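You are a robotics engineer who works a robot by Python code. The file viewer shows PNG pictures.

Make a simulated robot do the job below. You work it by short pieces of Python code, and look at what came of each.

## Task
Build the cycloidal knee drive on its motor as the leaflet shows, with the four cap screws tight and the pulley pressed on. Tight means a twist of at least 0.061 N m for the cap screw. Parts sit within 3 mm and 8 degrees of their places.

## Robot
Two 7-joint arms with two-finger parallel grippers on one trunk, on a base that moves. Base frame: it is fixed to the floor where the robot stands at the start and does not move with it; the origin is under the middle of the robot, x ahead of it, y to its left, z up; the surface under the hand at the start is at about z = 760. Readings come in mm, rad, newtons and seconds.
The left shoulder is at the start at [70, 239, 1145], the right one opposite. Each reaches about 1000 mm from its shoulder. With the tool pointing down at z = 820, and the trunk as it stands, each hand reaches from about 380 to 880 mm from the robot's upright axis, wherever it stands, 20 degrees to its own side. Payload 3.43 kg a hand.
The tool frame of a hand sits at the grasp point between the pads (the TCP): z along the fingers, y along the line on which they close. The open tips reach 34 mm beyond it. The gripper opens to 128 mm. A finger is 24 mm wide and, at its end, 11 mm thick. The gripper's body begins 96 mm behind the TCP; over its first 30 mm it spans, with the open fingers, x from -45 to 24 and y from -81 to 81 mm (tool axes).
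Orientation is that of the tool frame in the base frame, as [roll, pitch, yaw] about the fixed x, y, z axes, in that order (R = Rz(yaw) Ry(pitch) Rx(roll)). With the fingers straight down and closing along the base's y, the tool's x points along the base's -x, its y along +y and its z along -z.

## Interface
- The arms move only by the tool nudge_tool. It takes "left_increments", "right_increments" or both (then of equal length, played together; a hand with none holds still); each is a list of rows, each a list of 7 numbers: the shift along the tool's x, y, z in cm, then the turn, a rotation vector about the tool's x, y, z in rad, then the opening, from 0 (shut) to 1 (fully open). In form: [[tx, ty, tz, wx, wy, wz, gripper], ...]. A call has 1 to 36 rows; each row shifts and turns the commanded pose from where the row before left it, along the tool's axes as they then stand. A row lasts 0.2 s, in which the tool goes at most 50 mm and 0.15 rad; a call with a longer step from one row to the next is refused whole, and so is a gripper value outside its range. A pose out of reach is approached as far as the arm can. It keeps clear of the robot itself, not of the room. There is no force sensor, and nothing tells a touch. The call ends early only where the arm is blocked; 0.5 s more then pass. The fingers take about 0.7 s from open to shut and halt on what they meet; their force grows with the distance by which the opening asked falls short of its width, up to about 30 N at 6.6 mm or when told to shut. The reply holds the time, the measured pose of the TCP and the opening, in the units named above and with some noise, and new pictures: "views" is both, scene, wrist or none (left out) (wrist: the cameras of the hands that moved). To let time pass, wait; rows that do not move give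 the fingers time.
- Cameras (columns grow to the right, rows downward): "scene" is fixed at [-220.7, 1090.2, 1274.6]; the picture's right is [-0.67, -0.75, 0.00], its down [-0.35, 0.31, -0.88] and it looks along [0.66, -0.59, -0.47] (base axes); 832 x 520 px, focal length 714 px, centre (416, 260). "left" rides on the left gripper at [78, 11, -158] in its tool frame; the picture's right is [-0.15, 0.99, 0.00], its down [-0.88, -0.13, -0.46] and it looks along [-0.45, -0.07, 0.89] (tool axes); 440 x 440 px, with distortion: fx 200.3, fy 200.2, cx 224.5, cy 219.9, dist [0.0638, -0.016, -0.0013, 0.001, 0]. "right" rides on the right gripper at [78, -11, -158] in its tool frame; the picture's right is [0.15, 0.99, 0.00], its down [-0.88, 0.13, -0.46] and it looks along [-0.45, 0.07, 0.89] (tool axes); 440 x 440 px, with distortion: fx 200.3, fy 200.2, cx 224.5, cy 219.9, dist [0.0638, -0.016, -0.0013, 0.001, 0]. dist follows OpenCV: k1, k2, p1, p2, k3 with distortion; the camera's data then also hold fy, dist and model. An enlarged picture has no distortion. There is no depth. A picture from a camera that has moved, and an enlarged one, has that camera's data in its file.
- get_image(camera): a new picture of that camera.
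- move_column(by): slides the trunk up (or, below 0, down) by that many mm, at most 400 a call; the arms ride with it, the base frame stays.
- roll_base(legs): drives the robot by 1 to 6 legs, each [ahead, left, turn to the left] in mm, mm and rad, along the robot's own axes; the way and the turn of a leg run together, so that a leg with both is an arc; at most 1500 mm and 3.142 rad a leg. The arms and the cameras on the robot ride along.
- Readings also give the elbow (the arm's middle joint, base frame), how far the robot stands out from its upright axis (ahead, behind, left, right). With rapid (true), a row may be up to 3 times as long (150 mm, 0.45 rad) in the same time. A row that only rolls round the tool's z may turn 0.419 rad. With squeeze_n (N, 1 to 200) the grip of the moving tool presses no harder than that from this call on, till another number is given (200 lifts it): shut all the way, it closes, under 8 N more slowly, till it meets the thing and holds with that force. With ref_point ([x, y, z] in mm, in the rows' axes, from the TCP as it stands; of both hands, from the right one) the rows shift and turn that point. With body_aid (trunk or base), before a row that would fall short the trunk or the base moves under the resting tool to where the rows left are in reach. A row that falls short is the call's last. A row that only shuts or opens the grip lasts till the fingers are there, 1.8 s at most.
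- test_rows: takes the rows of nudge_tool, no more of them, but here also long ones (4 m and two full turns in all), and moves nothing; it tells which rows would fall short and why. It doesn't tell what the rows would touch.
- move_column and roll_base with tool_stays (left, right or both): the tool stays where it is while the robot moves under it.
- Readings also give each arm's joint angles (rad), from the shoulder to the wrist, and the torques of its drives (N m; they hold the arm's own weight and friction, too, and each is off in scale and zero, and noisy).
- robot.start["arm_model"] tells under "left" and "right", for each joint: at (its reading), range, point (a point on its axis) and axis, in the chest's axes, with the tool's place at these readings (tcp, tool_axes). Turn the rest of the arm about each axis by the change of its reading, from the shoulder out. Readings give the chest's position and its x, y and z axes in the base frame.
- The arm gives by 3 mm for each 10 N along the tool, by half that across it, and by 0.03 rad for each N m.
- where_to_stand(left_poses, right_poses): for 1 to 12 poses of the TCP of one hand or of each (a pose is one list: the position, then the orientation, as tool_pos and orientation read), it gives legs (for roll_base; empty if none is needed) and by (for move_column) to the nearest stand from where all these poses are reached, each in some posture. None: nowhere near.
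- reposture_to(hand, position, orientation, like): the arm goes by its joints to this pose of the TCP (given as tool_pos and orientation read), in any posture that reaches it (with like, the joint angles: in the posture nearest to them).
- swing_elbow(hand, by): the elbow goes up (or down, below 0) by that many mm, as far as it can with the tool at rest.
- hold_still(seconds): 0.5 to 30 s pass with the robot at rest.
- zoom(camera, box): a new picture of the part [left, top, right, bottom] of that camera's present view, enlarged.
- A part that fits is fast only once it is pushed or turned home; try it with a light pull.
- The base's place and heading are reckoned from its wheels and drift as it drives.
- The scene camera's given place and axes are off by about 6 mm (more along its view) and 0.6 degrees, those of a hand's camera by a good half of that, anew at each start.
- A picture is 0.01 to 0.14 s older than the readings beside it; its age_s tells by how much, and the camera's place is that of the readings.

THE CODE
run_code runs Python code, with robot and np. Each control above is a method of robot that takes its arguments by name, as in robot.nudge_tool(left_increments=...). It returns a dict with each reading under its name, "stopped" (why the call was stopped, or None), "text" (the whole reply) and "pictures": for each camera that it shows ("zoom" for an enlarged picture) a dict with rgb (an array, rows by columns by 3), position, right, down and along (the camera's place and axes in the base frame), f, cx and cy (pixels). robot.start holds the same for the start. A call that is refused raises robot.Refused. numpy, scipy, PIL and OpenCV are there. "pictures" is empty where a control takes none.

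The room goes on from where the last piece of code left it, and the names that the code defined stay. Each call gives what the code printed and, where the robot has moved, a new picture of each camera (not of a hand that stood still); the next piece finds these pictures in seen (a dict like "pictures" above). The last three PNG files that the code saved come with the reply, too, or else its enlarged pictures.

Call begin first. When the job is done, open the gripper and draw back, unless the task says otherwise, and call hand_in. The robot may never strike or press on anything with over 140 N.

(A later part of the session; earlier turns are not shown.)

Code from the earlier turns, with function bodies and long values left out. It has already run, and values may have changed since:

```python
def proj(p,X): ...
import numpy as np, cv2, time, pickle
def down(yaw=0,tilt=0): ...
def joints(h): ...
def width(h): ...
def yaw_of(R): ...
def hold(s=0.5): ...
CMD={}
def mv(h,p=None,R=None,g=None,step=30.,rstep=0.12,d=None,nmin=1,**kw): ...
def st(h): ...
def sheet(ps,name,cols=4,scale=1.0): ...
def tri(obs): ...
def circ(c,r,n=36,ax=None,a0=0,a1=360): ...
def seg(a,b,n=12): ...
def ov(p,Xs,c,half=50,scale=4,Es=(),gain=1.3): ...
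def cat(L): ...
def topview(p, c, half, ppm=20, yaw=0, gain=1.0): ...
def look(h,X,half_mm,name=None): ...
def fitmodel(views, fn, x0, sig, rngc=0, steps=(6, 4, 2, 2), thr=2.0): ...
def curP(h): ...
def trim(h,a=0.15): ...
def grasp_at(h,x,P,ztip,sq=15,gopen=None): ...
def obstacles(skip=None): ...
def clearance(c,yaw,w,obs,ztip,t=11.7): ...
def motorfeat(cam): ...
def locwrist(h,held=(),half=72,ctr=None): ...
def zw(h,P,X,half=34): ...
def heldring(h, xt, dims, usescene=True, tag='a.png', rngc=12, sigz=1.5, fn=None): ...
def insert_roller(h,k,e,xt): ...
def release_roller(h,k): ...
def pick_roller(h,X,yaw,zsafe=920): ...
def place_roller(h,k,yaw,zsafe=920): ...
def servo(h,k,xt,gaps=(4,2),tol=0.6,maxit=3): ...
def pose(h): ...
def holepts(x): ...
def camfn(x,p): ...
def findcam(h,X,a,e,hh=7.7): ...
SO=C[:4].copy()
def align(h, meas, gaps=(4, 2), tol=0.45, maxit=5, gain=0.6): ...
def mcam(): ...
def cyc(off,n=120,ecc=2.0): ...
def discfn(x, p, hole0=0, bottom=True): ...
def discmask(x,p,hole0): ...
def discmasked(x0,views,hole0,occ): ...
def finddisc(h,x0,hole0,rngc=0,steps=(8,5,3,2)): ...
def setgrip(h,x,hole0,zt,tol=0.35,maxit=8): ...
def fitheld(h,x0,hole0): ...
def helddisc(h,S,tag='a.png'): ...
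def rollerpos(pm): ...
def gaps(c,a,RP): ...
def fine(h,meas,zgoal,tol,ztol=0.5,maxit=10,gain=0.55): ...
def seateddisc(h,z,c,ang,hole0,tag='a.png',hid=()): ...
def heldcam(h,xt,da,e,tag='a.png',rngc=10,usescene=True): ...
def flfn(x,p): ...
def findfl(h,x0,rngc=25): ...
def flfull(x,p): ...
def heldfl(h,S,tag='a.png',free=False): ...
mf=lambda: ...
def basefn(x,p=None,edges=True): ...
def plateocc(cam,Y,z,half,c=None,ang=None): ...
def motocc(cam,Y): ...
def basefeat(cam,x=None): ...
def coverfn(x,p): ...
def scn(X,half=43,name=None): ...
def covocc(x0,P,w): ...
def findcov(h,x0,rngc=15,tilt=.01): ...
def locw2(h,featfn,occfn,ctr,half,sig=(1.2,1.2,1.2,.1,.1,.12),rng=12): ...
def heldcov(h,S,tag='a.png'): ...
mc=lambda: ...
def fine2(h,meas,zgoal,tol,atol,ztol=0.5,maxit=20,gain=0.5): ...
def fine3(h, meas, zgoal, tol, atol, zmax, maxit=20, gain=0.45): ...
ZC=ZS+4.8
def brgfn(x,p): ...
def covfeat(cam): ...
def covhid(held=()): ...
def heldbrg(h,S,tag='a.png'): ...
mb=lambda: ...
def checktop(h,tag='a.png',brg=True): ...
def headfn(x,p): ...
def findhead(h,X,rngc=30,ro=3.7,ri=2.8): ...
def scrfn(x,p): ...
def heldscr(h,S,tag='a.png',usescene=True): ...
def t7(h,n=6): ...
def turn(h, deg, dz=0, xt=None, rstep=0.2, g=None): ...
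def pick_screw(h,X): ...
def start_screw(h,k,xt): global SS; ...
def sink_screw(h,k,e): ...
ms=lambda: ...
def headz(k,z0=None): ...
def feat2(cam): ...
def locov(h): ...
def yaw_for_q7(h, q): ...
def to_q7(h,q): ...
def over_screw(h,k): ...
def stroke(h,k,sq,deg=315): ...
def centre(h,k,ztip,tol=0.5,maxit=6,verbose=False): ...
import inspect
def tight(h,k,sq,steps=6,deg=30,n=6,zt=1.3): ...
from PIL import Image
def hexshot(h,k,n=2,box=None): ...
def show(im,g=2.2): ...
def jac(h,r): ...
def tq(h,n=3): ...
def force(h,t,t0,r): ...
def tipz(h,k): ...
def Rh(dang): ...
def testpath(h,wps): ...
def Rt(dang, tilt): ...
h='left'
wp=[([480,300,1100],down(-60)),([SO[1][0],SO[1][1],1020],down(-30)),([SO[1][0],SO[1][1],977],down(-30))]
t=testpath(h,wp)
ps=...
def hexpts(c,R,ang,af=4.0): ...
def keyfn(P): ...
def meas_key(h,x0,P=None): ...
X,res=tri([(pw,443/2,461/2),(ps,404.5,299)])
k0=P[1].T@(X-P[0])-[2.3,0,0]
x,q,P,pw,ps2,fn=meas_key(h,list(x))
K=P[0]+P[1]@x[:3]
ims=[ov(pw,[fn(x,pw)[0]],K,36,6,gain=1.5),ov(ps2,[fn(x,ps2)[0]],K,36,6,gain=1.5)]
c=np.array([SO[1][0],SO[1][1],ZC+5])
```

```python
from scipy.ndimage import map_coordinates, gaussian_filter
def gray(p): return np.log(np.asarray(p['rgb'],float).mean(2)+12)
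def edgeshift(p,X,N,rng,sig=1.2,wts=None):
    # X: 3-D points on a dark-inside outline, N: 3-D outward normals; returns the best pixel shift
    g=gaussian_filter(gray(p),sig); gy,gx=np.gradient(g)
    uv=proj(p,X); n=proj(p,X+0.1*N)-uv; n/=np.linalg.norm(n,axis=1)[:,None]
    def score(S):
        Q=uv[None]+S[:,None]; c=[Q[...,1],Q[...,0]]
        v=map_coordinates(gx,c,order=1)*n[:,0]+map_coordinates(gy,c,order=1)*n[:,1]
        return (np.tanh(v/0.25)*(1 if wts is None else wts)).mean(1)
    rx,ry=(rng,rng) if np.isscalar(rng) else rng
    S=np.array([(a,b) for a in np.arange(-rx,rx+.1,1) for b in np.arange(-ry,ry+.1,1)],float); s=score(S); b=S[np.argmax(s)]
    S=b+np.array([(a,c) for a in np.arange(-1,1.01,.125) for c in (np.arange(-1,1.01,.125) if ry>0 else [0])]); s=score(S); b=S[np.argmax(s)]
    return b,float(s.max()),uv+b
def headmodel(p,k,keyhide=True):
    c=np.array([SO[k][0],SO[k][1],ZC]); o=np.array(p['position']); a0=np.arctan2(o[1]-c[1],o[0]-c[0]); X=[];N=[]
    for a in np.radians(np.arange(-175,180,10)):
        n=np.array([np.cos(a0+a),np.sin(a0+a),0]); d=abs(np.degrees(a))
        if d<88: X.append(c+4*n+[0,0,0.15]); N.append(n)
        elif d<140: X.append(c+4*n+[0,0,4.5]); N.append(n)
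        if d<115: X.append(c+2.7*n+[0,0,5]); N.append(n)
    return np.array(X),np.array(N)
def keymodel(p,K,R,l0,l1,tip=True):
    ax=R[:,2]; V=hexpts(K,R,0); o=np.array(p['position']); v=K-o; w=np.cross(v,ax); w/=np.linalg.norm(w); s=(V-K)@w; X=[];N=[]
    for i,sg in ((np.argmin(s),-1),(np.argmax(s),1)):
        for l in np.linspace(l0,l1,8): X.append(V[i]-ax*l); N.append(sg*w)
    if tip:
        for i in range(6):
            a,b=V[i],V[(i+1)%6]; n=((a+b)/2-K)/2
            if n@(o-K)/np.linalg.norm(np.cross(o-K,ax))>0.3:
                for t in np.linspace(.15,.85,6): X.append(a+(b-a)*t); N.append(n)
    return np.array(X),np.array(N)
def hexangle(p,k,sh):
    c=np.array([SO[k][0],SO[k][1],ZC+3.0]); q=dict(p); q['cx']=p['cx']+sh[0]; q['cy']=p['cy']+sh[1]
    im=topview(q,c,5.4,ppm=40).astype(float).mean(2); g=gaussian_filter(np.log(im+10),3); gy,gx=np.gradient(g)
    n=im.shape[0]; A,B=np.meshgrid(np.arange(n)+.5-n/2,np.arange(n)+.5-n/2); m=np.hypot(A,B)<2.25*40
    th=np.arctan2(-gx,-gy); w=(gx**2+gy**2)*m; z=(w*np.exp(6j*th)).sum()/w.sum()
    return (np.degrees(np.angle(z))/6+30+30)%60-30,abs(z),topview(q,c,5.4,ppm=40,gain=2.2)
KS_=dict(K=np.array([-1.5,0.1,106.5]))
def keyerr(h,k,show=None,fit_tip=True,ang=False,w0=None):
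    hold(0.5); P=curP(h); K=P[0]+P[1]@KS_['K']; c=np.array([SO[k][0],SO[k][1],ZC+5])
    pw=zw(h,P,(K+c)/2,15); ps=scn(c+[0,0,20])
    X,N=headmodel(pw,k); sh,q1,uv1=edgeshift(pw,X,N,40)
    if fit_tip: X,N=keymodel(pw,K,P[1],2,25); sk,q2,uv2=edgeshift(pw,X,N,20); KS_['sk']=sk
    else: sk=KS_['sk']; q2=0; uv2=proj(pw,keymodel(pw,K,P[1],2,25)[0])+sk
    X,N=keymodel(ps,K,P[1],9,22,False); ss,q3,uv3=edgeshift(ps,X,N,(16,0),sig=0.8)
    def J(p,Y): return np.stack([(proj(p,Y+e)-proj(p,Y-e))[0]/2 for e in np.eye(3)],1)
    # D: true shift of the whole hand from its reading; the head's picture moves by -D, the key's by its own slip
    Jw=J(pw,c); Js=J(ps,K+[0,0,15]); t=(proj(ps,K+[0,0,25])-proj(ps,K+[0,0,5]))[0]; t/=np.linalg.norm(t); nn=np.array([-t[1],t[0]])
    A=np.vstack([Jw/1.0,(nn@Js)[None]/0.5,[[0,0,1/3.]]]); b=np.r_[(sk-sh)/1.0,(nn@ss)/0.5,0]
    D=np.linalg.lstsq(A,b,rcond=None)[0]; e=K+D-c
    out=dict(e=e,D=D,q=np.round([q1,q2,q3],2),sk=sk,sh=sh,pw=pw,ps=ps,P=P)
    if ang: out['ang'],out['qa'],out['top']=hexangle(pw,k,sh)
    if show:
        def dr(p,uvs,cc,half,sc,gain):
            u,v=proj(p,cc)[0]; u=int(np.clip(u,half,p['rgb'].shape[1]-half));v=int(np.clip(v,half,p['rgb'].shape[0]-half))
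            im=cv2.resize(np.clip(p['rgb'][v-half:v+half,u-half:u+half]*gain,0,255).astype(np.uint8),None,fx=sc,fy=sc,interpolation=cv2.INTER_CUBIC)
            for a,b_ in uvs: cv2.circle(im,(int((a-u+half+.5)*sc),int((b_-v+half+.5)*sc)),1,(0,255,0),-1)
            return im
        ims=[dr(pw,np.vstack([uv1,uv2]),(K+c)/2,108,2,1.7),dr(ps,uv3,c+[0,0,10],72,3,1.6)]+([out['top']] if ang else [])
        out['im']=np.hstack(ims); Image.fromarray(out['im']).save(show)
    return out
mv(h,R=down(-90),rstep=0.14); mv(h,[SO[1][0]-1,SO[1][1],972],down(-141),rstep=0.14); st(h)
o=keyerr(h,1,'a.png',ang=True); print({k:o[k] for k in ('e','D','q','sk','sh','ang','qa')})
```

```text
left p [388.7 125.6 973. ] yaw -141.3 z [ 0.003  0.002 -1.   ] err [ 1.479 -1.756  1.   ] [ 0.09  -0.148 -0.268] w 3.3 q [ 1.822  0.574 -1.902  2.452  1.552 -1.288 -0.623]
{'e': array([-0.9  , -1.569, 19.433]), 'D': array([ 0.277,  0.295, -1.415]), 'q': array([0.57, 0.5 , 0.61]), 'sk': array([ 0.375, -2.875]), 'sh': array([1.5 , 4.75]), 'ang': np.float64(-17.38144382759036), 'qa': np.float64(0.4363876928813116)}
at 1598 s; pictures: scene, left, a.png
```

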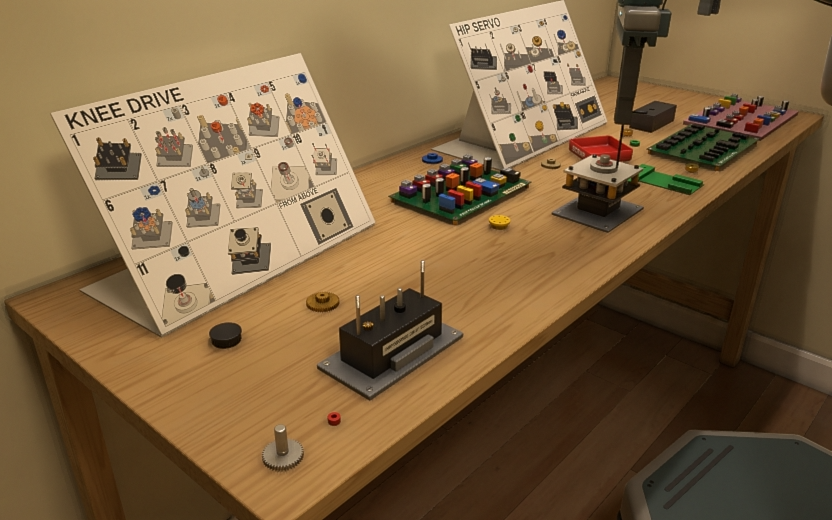

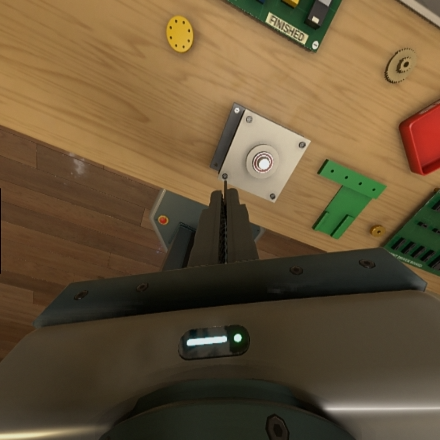

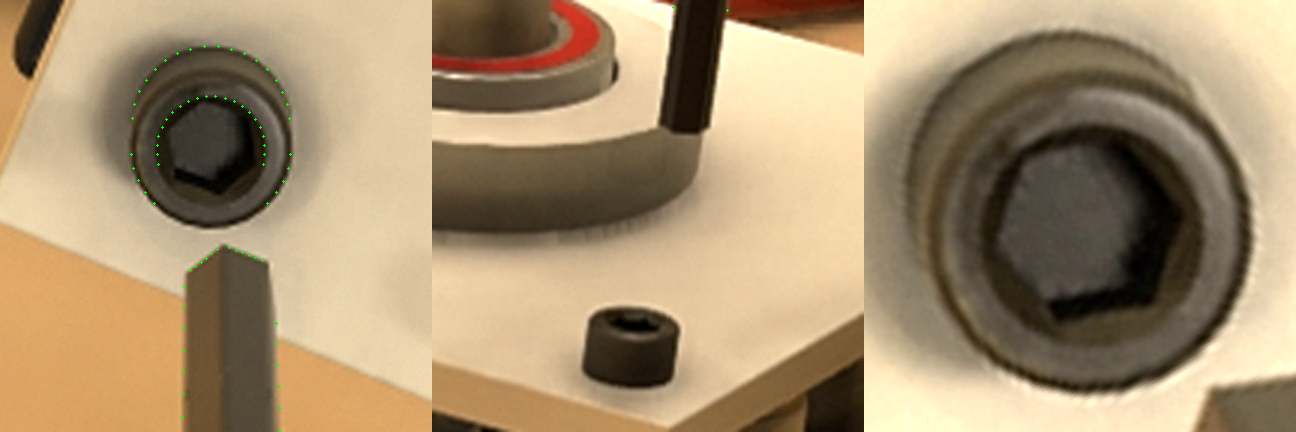

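```python
src=inspect.getsource(keyerr).replace('keymodel(ps,K,P[1],9,22,False)','keymodel(ps,K,P[1],3.5,12,False)').replace('J(ps,K+[0,0,15])','J(ps,K+[0,0,8])')
exec(src)
def keyservo(h,k,gap=1.5,tol=0.3,maxit=12,first=True):
    o=keyerr(h,k,'a.png') if first else keyerr(h,k,'a.png',fit_tip=False); e=o['e']; print('e',e,o['q'])
    if e[2]>10:
        mv(h,d=[-e[0],-e[1],5-e[2]],step=5); o=keyerr(h,k,'a.png',fit_tip=False); e=o['e']; print('e',e,o['q'])
    for i in range(maxit):
        if o['q'][0]<0.25 or o['q'][2]<0.25: print('weak fit'); break
        if np.hypot(e[0],e[1])<tol and e[2]<gap+1.0: break
        g=0.8 if np.hypot(e[0],e[1])>1.5 else 0.5
        mv(h,d=[-e[0]*g,-e[1]*g,(gap-e[2])*(0.8 if abs(gap-e[2])>2 else 0.45)],step=3); o=keyerr(h,k,'a.png',fit_tip=False); e=o['e']; print('e',e,o['q'])
    return o
mv(h,R=down(-139.5))
o=keyservo(h,1); print(yaw_of(o['P'][1]))
```

```text
e [-1.447 -1.657 19.45 ] [0.56 0.5  0.77]
e [ 0.696 -0.138  4.268] [0.54 0.   0.61]
e [-0.447 -0.273  1.611] [0.63 0.   0.74]
e [-0.176  1.163  1.991] [0.47 0.   0.69]
e [ 0.218 -0.314  2.271] [0.6  0.   0.68]
e [ 0.195 -0.286  2.181] [0.61 0.   0.69]
e [-0.635  0.87   1.135] [0.54 0.   0.76]
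e [0.373 0.274 1.446] [0.63 0.   0.69]
e [0.355 0.267 1.456] [0.63 0.   0.69]
e [-0.09   0.913  1.822] [0.5  0.   0.69]
e [-0.404  0.144  2.124] [0.61 0.   0.71]
e [-0.129  0.121  1.346] [0.65 0.   0.69]
-139.61067034444102
at 1610 s; pictures: scene, left, a.png
```

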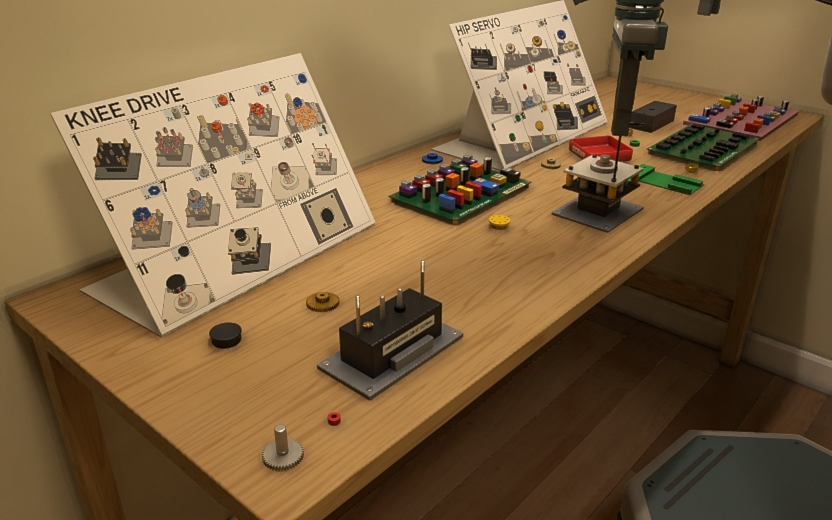

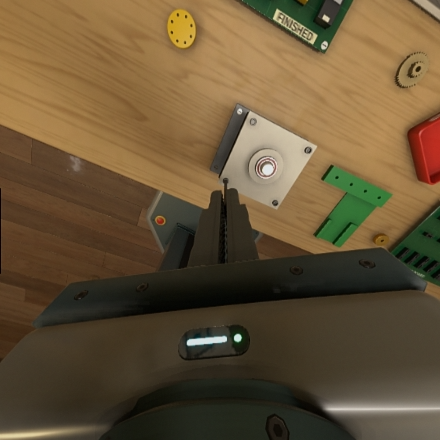

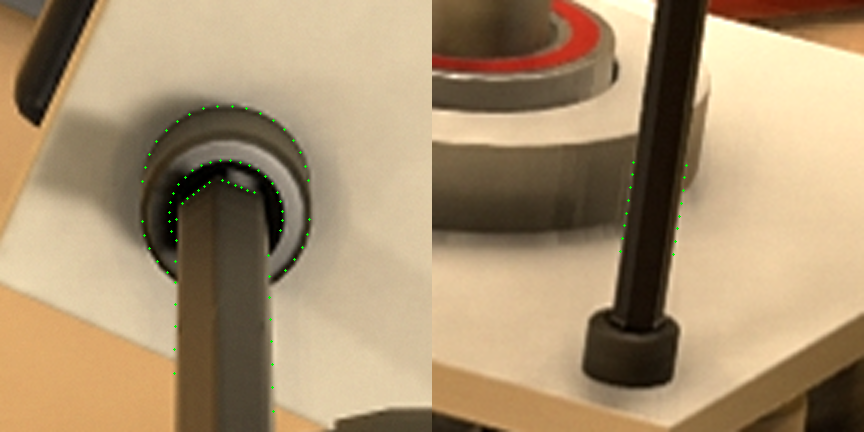

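```python
def keydown(h,k,steps=3,dz=1.4):
    t0,p0,r=tq(h,3); ims=[]
    c=np.array([SO[k][0],SO[k][1],ZC+5]); ref=scn(c+[0,0,45]); 
    u,v=proj(ref,c+[0,0,72])[0].astype(int); T=gray(ref)[v-22:v+22,u-45:u+45].astype(np.float32); KS_['T']=(T,u,v); KS_['t0']=t0
    for i in range(steps):
        mv(h,d=[0,0,-dz],step=1.0); ims.append(keystat(h,k))
    Image.fromarray(np.vstack(ims)).save('a.png')
def handdz(k):
    c=np.array([SO[k][0],SO[k][1],ZC+5]); p=scn(c+[0,0,45]); T,u,v=KS_['T']
    G=gray(p).astype(np.float32); R_=cv2.matchTemplate(G[max(v-60,0):v+60,u-70:u+70],T,cv2.TM_CCOEFF_NORMED); _,mx,_,(a,b)=cv2.minMaxLoc(R_)
    db=0 if b in(0,R_.shape[0]-1) else 0.5*(R_[b-1,a]-R_[b+1,a])/(R_[b-1,a]-2*R_[b,a]+R_[b+1,a])
    dv=b+db+max(v-60,0)+22-v; s=(proj(p,c+[0,0,73])-proj(p,c+[0,0,72]))[0][1]
    return round(dv/s,2),round(mx,2)
def keystat(h,k):
    t,p,r=tq(h,2); o=keyerr(h,k,'b.png',fit_tip=False)
    print('e',o['e'],'F',force(h,t,KS_['t0'],r).round(1),'hand dz',handdz(k),'w',width(h)); return o['im']
keydown(h,1)
```

```text
e [0.295 0.142 0.183] F [ 0.  -0.5 -0.1] hand dz (np.float64(-1.06), 0.97) w 3.3
e [ 0.203 -0.13  -0.782] F [-0.8 -1.6 -0.3] hand dz (np.float64(-1.77), 0.95) w 3.3
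e [ 0.206 -0.298 -1.83 ] F [-0.7 -0.9 -1.5] hand dz (np.float64(-2.97), 0.91) w 3.3
at 1618 s; pictures: scene, left, b.png, a.png
```

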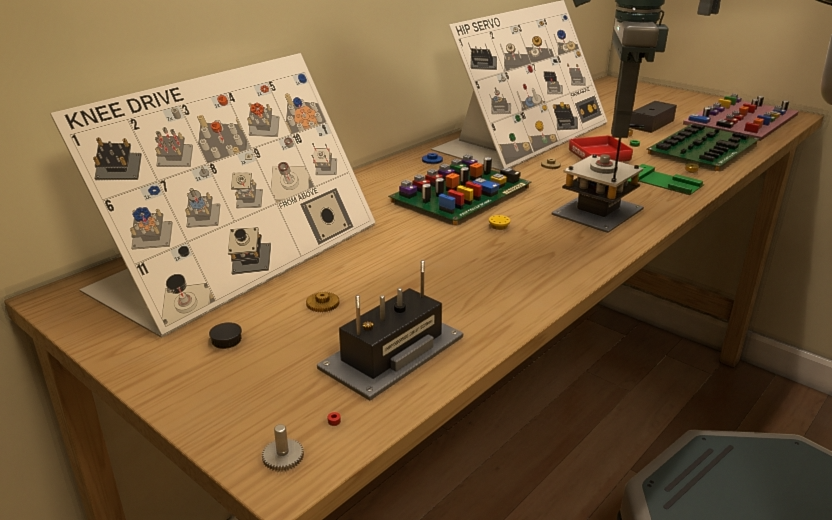

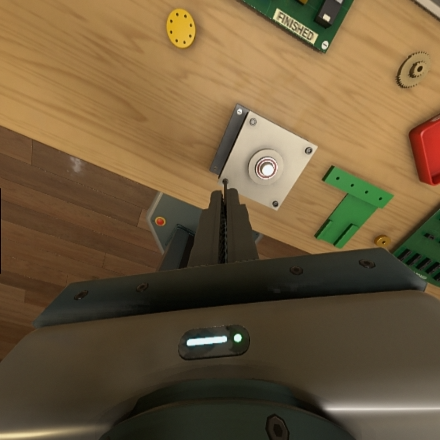

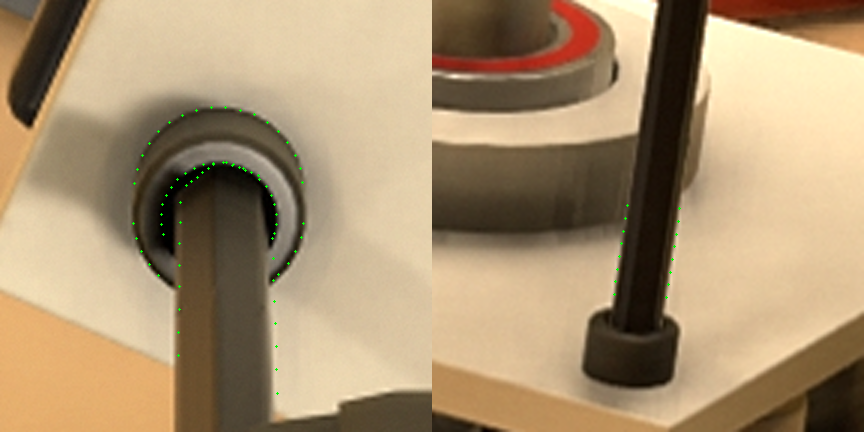

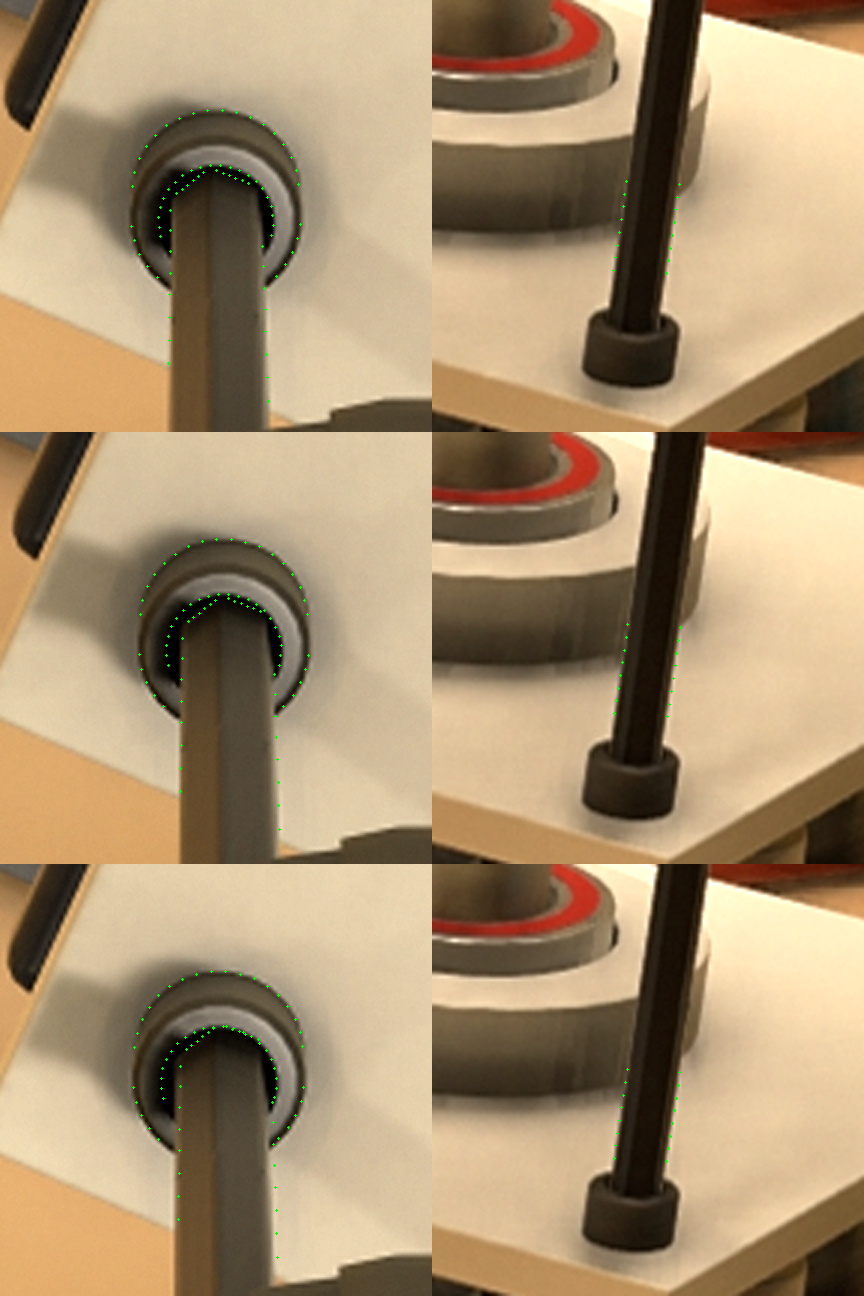

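```python
for i in range(3):
    mv(h,d=[0,0,-1.1],step=1.0); im=keystat(h,1)
    t,p,r=tq(h,2); F=force(h,t,KS_['t0'],r)
    if F[2]<-4: break
```

```text
e [ 0.319 -0.371 -1.9  ] F [ 0.3 -0.5 -7.1] hand dz (np.float64(-2.96), 0.91) w 3.3
at 1622 s; pictures: scene, b.png
```

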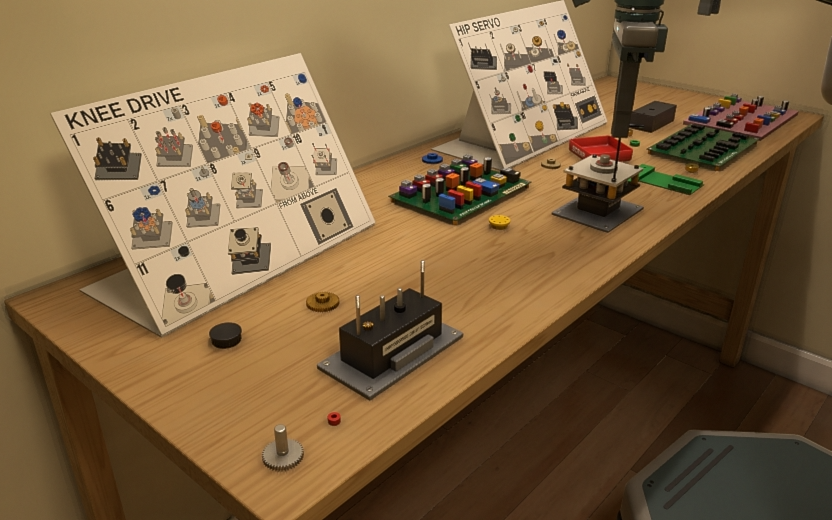

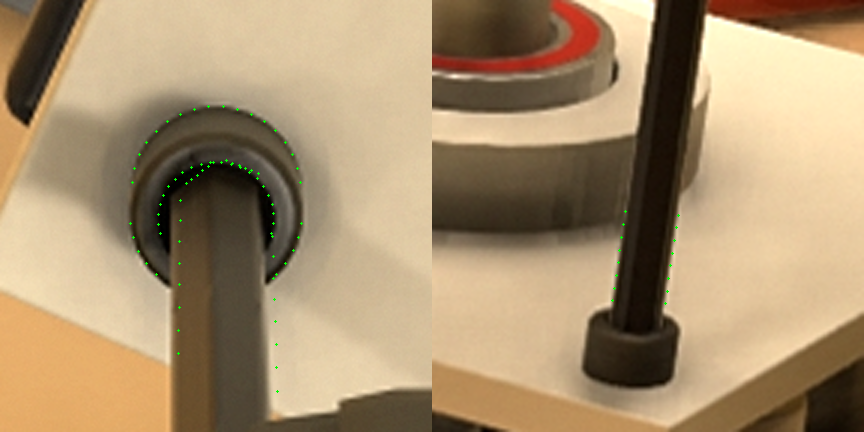

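```python
def keyturn(h,k,steps,deg,tb,lim=0.16,n=5):
    for i in range(steps):
        r=turn(h,deg,xt=KS_['K'][:2]); f=r[h+'_joint torques'][6] if isinstance(r,dict) else np.nan
        t,p,r=tq(h,n); KS_['a']+=deg; T=-(t[6]-tb)
        print('%d deg: twist %.3f (first %.2f) w %.1f q7 %.3f F'%(KS_['a'],T,-(f-tb),width(h),joints(h)[6]),force(h,t,KS_['t0'],r).round(1))
        if T>lim: break
    return T
tb=t7(h,16).mean(); print(tb,KS_['t0'][6]); KS_['a']=0
T=keyturn(h,1,6,4,tb)
o=keyerr(h,1,'a.png',fit_tip=False)
```

```text
-0.031875 -0.023333333333333334
4 deg: twist 0.012 (first -0.04) w 3.3 q7 -0.654 F [ 0.4 -0.2 -6.8]
8 deg: twist -0.004 (first 0.07) w 3.3 q7 -0.726 F [ 0.3 -0.6 -6.9]
12 deg: twist 0.006 (first 0.10) w 3.3 q7 -0.805 F [ 1.   0.3 -5.5]
16 deg: twist 0.006 (first 0.12) w 3.3 q7 -0.869 F [ 0.2 -0.5 -6.3]
20 deg: twist 0.088 (first 0.14) w 3.3 q7 -0.937 F [-0.1 -0.1 -6. ]
24 deg: twist 0.074 (first 0.12) w 3.3 q7 -1.002 F [-0.1 -0.3 -5.9]
at 1651 s; pictures: scene, left, a.png
```

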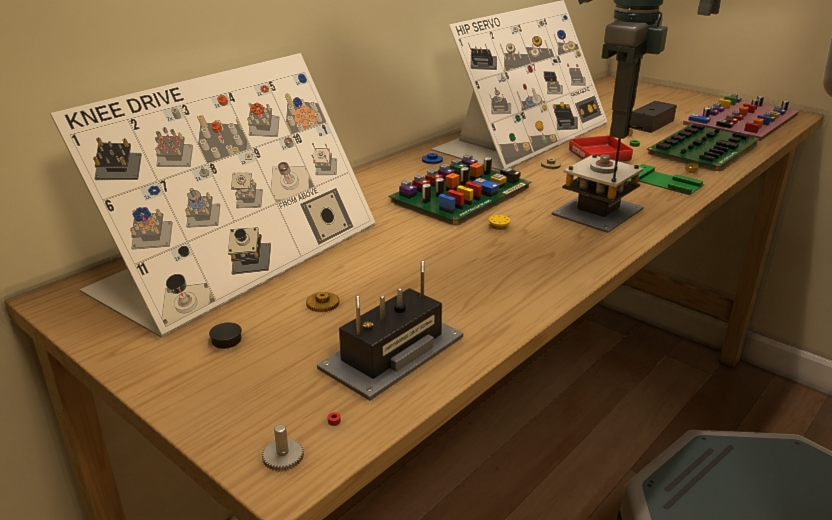

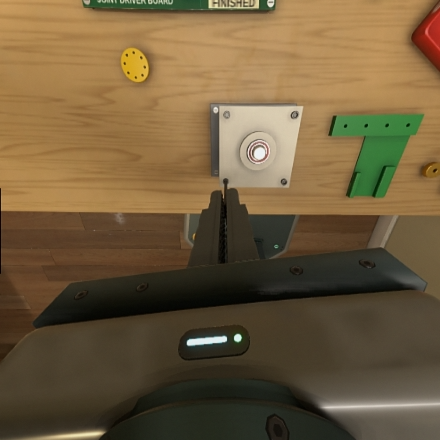

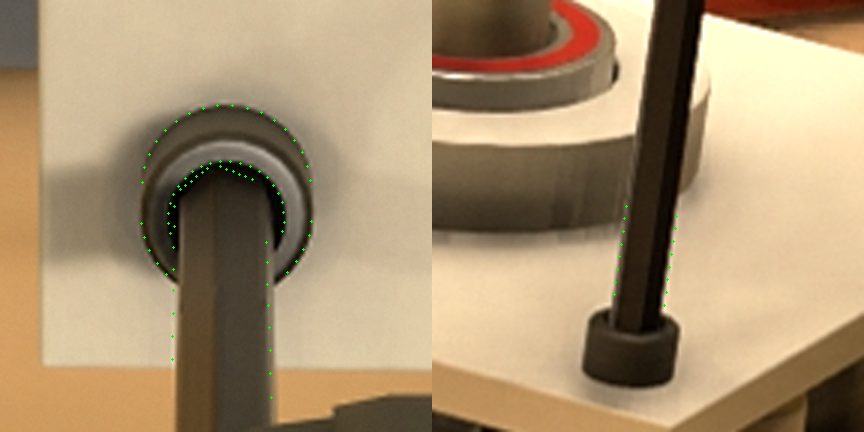

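```python
T=keyturn(h,1,6,4,tb,lim=0.14,n=6)
o=keyerr(h,1,'a.png',fit_tip=False)
```

```text
28 deg: twist 0.083 (first 0.16) w 3.3 q7 -1.072 F [-0.2  0.3 -4.6]
32 deg: twist 0.091 (first 0.09) w 3.3 q7 -1.136 F [-0.4 -0.2 -7.3]
36 deg: twist 0.090 (first 0.18) w 3.3 q7 -1.206 F [-0.2 -0.1 -7.3]
40 deg: twist 0.073 (first 0.18) w 3.3 q7 -1.274 F [-0.3 -0.4 -7.3]
44 deg: twist 0.135 (first 0.19) w 3.3 q7 -1.339 F [-0.  -0.5 -7.1]
48 deg: twist 0.100 (first 0.18) w 3.3 q7 -1.408 F [ 0.2 -1.5 -7.1]
at 1674 s; pictures: scene, left, a.png
```

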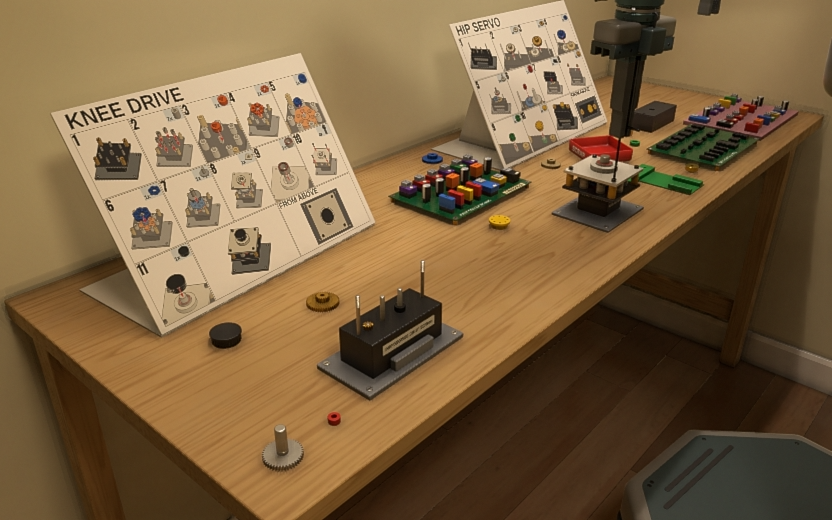

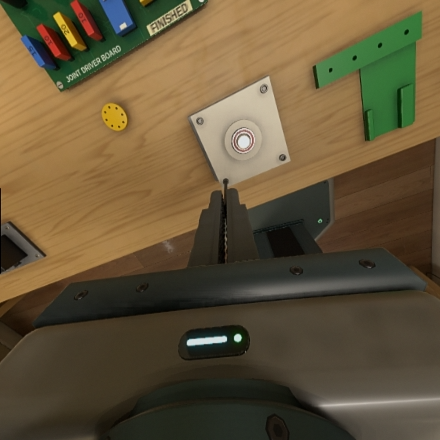

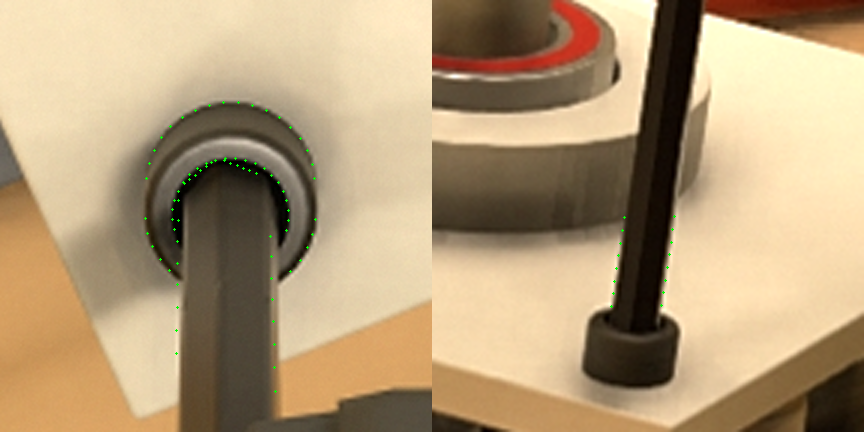

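```python
T=keyturn(h,1,3,4,tb,lim=0.15,n=8)
def keyout(h,k):
    turn(h,-5,xt=KS_['K'][:2]); t,p,r=tq(h,6); print('unloaded t7 %.3f'%t[6])
    mv(h,d=[0,0,6],step=1.5); t,p,r=tq(h,2); print('F',force(h,t,KS_['t0'],r).round(1))
    mv(h,d=[0,0,20],step=6)
    o=keyerr(h,k,'a.png',ang=True); print('yaw',yaw_of(o['P'][1]),{k_:o[k_] for k_ in ('e','q','sk','ang','qa')}); return o
o=keyout(h,1)
```

```text
52 deg: twist 0.104 (first 0.17) w 3.3 q7 -1.482 F [ 0.4 -0.8 -7.2]
56 deg: twist 0.118 (first 0.23) w 3.3 q7 -1.548 F [ 0.2 -1.2 -4.6]
60 deg: twist 0.144 (first 0.22) w 3.3 q7 -1.620 F [ 0.  -0.4 -4.3]
unloaded t7 -0.027
F [-0.3 -0.4 -0.5]
yaw 165.33018382681485 {'e': array([ 0.305, -0.038, 22.589]), 'q': array([0.7 , 0.47, 0.63]), 'sk': array([ 2.5  , -2.875]), 'ang': np.float64(-6.315848267931628), 'qa': np.float64(0.5961239860517977)}
at 1696 s; pictures: scene, left, a.png
```

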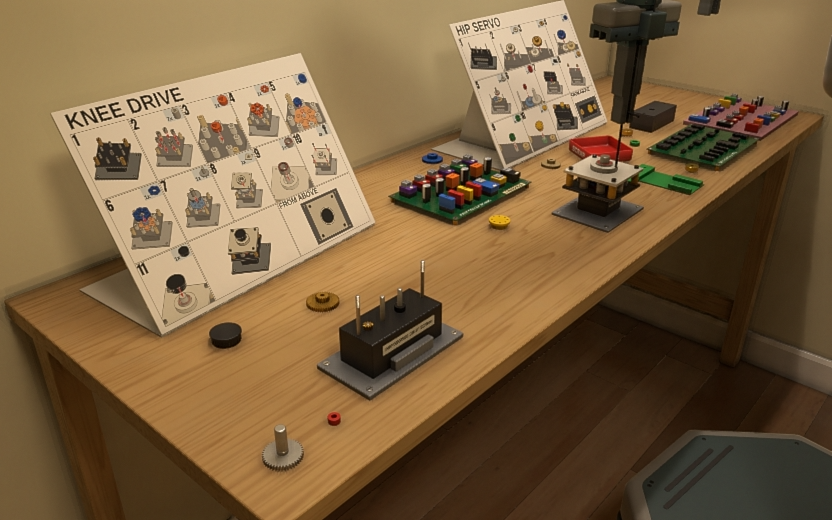

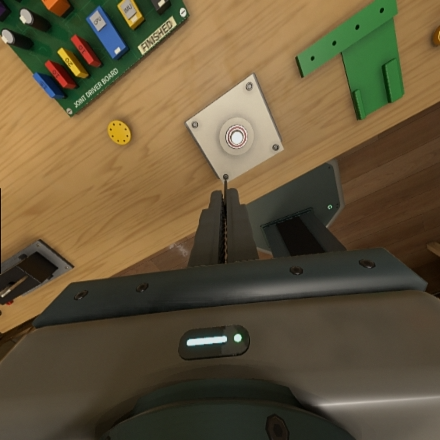

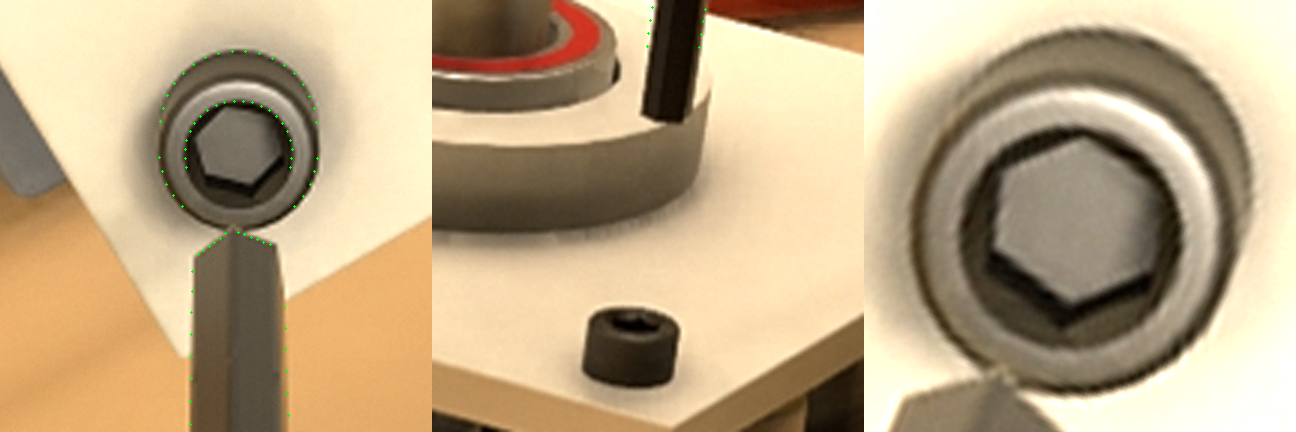

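```python
def keyover(h,k):
    mv(h,[CMD[h][0][0],CMD[h][0][1],995],step=12)
    mv(h,R=down(-140),rstep=0.14)
    Kw=down(-140)@KS_['K']
    mv(h,[SO[k][0]-Kw[0],SO[k][1]-Kw[1],995],step=20); mv(h,d=[0,0,-21],step=8)
    o=keyerr(h,k,'a.png',ang=True); print({k_:o[k_] for k_ in ('e','q','sk','ang','qa')})
    yw=(o['ang']+140+30)%60-30-140
    Kw2=down(yw)@KS_['K']; mv(h,d=[Kw[0]-Kw2[0]-o['e'][0],Kw[1]-Kw2[1]-o['e'][1],0],R=down(yw))
    o=keyerr(h,k,'b.png',ang=True); print(yw,{k_:o[k_] for k_ in ('e','q','sk','ang','qa')}); st(h)
    return o
o=keyover(h,2)
```

```text
{'e': array([ 0.535,  0.382, 20.791]), 'q': array([0.63, 0.58, 0.77]), 'sk': array([ 2.75, -3.  ]), 'ang': np.float64(0.9971105294913265), 'qa': np.float64(0.5645057046093546)}
-119.00288947050868 {'e': array([ 0.277, -0.705, 21.223]), 'q': array([0.59, 0.54, 0.85]), 'sk': array([ 2.875, -3.75 ]), 'ang': np.float64(0.4359121413046161), 'qa': np.float64(0.43560124727131944)}
left p [477.7  59.3 973.4] yaw -119.2 z [ 0.004 -0.001 -1.   ] err [-0.169  0.129 -0.6  ] [-0.05  -0.208 -0.149] w 3.3 q [ 1.798  0.414 -1.897  2.117  1.625 -1.264 -0.421]
at 1704 s; pictures: scene, left, a.png, b.png
```

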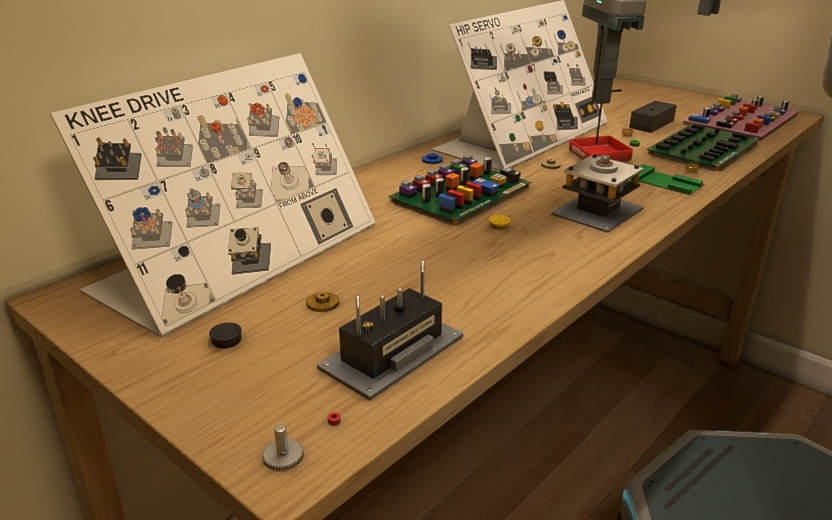

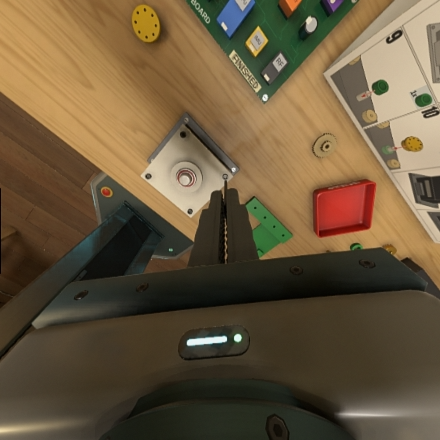

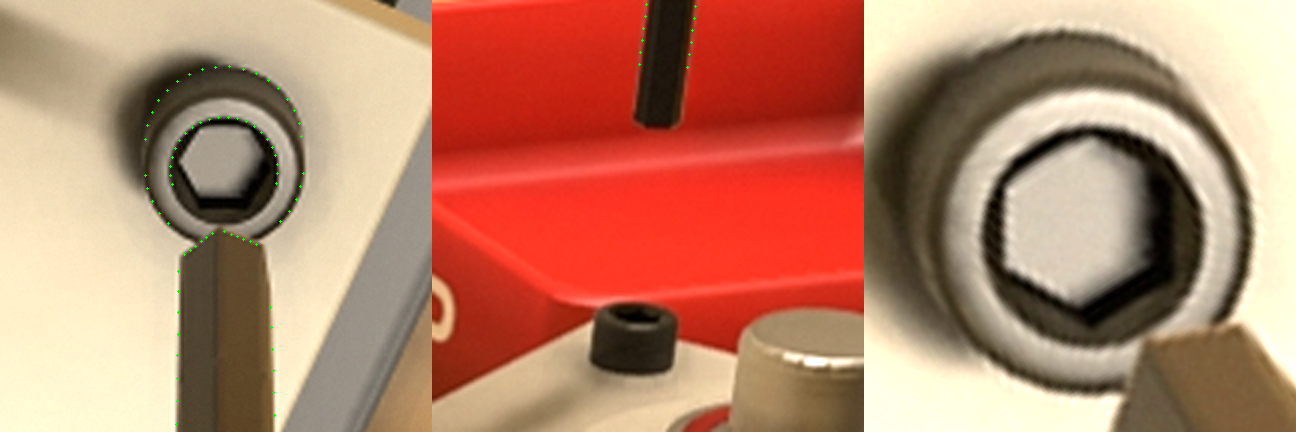

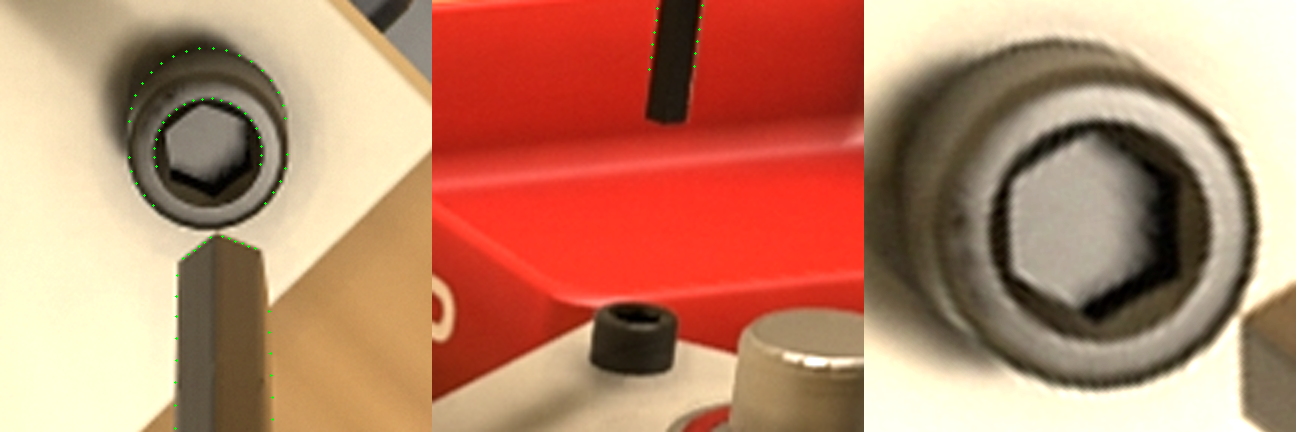

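```python
def keyin(h,k):
    o=keyservo(h,k,maxit=16); e0=o['e'].copy()
    if np.hypot(*e0[:2])>0.4: print('not centred'); return None
    t0,p0,r=tq(h,3); c=np.array([SO[k][0],SO[k][1],ZC+5]); ref=scn(c+[0,0,45])
    u,v=proj(ref,c+[0,0,72])[0].astype(int); KS_['T']=(gray(ref)[v-22:v+22,u-45:u+45].astype(np.float32),u,v); KS_['t0']=t0
    for i in range(7):
        mv(h,d=[0,0,-1.2],step=1.0); t,p,r=tq(h,2); F=force(h,t,t0,r); dz=handdz(k); print('F',F.round(1),'dz',dz)
        if F[2]<-4.5: break
    o=keyerr(h,k,'b.png',fit_tip=False); print('start',e0,'now',o['e'],'depth by hand',e0[2]+dz[0])
    return e0[2]+dz[0]
dep=keyin(h,2)
```

```text
e [ 0.365 -0.697 21.103] [0.62 0.56 0.85]
e [-0.267  0.155  5.178] [0.5  0.   0.89]
e [ 0.07  -0.129  2.251] [0.54 0.   0.89]
F [-0.1  0.   0.3] dz (np.float64(-0.64), 0.97)
F [-1.4 -1.4  0.4] dz (np.float64(-2.16), 0.93)
F [-1.1 -1.8  0.3] dz (np.float64(-3.21), 0.92)
F [-1.1  0.7 -1.3] dz (np.float64(-3.97), 0.91)
F [-0.6  0.6 -4.5] dz (np.float64(-4.11), 0.9)
start [ 0.07  -0.129  2.251] now [ 0.004  0.175 -1.139] depth by hand -1.8588142891480723
at 1717 s; pictures: scene, left, a.png, b.png
```

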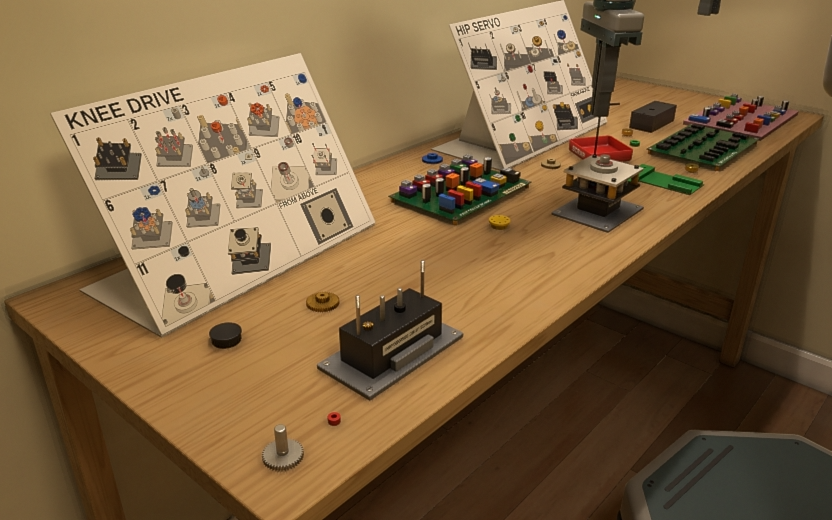

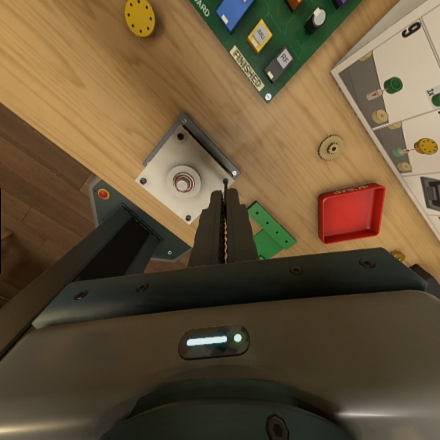

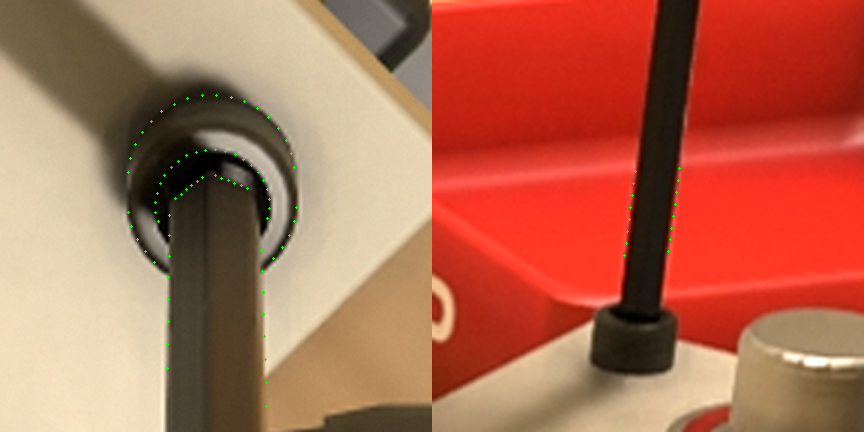

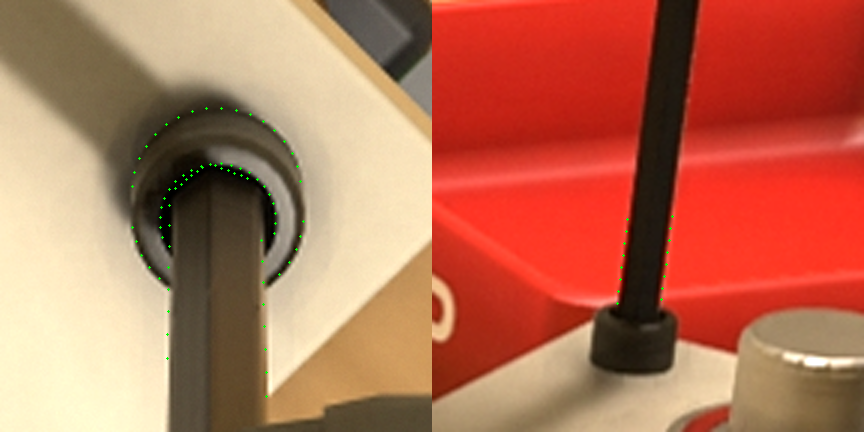

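```python
def keytight(h,k,maxsteps=16):
    tb=t7(h,12).mean(); KS_['a']=0; print('base',tb); L=[]
    for i in range(maxsteps):
        if joints(h)[6]<-2.75: print('wrist end'); break
        L.append(keyturn(h,k,1,8 if (not L or L[-1]<0.09) else 5,tb,n=6))
        if len(L)>1 and np.mean(L[-2:])>0.118 or L[-1]>0.165: break
    return L
L=keytight(h,2); o=keyerr(h,2,'a.png',fit_tip=False)
```

```text
base -0.030833333333333334
8 deg: twist -0.022 (first -0.07) w 3.3 q7 -0.550 F [-0.4  0.1 -4.1]
16 deg: twist -0.004 (first 0.01) w 3.3 q7 -0.688 F [-0.4 -0.1 -4.2]
24 deg: twist -0.021 (first -0.02) w 3.3 q7 -0.824 F [-1.6 -0.2 -4.4]
32 deg: twist -0.018 (first 0.06) w 3.3 q7 -0.963 F [-0.5 -0.  -4.5]
40 deg: twist 0.014 (first 0.02) w 3.3 q7 -1.105 F [-0.6 -0.  -4.4]
48 deg: twist -0.006 (first 0.03) w 3.3 q7 -1.250 F [ 0.2  0.5 -4.4]
56 deg: twist -0.017 (first 0.02) w 3.3 q7 -1.391 F [-0.4  0.3 -5. ]
64 deg: twist 0.021 (first 0.10) w 3.3 q7 -1.531 F [-0.1 -0.3 -4.7]
72 deg: twist 0.026 (first 0.07) w 3.3 q7 -1.667 F [-0.1 -0.1 -4.6]
80 deg: twist 0.033 (first 0.10) w 3.3 q7 -1.803 F [-1.1  0.9 -4.5]
88 deg: twist 0.072 (first 0.15) w 3.3 q7 -1.934 F [-1.8  0.1 -4.6]
96 deg: twist 0.023 (first 0.10) w 3.3 q7 -2.075 F [-1.1  0.6 -4.8]
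104 deg: twist 0.096 (first 0.17) w 3.3 q7 -2.211 F [-1.2  1.2 -4.6]
109 deg: twist 0.061 (first 0.16) w 3.3 q7 -2.307 F [-1.1  0.5 -4.8]
117 deg: twist 0.042 (first 0.17) w 3.3 q7 -2.447 F [-0.1 -0.1 -4.9]
125 deg: twist 0.071 (first 0.20) w 3.3 q7 -2.581 F [-1.   1.3 -4.7]
at 1785 s; pictures: scene, left, a.png
```

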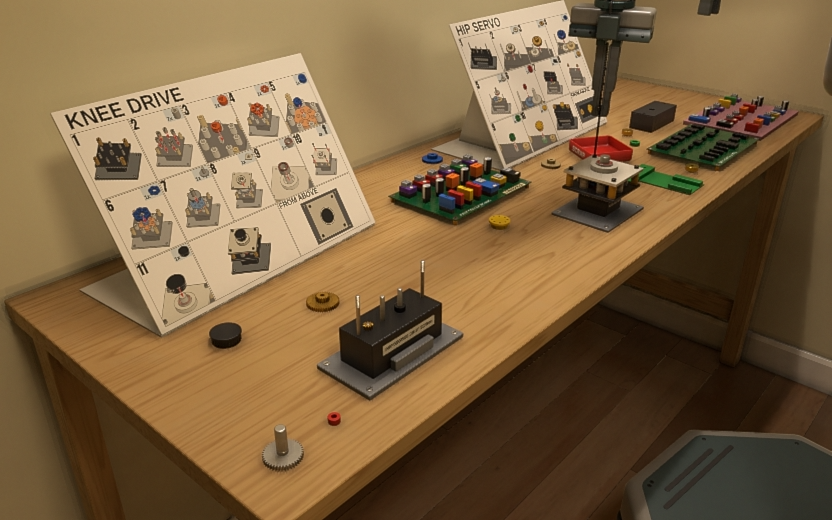

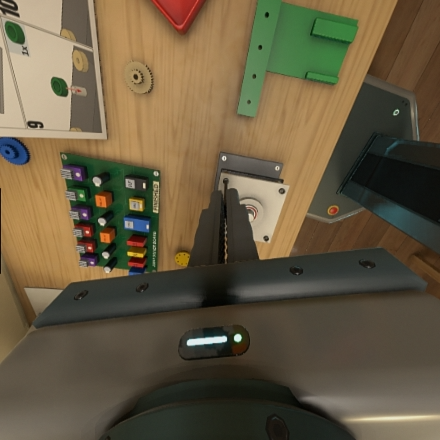

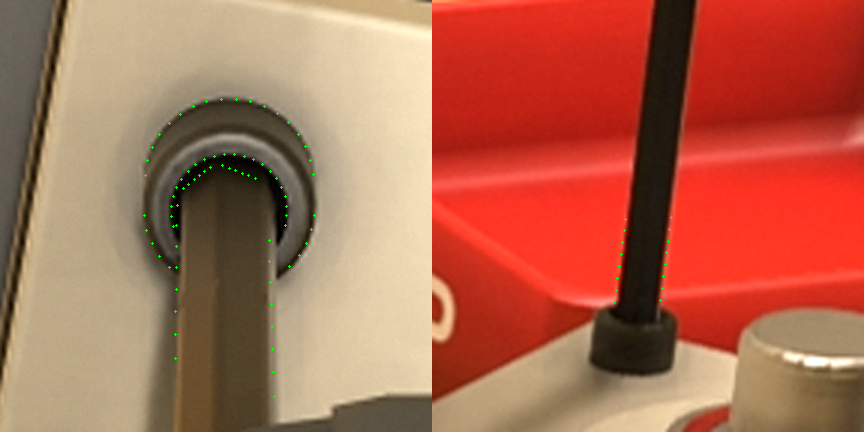

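```python
T=keyturn(h,2,3,4,-0.028,lim=0.16,n=6)
o=keyout(h,2)
```

```text
129 deg: twist 0.072 (first 0.20) w 3.3 q7 -2.649 F [-0.1  0.4 -4.8]
133 deg: twist 0.062 (first 0.14) w 3.3 q7 -2.716 F [-1.   0.6 -2.9]
137 deg: twist 0.097 (first 0.23) w 3.3 q7 -2.794 F [-0.3 -0.3 -5.1]
unloaded t7 -0.017
F [-0.4 -0.2  0.4]
yaw 109.03243351531151 {'e': array([ 0.054,  0.448, 21.533]), 'q': array([0.64, 0.37, 0.81]), 'sk': array([ 3.375, -7.625]), 'ang': np.float64(-6.910828827529812), 'qa': np.float64(0.4021091603434486)}
at 1804 s; pictures: scene, left, a.png
```

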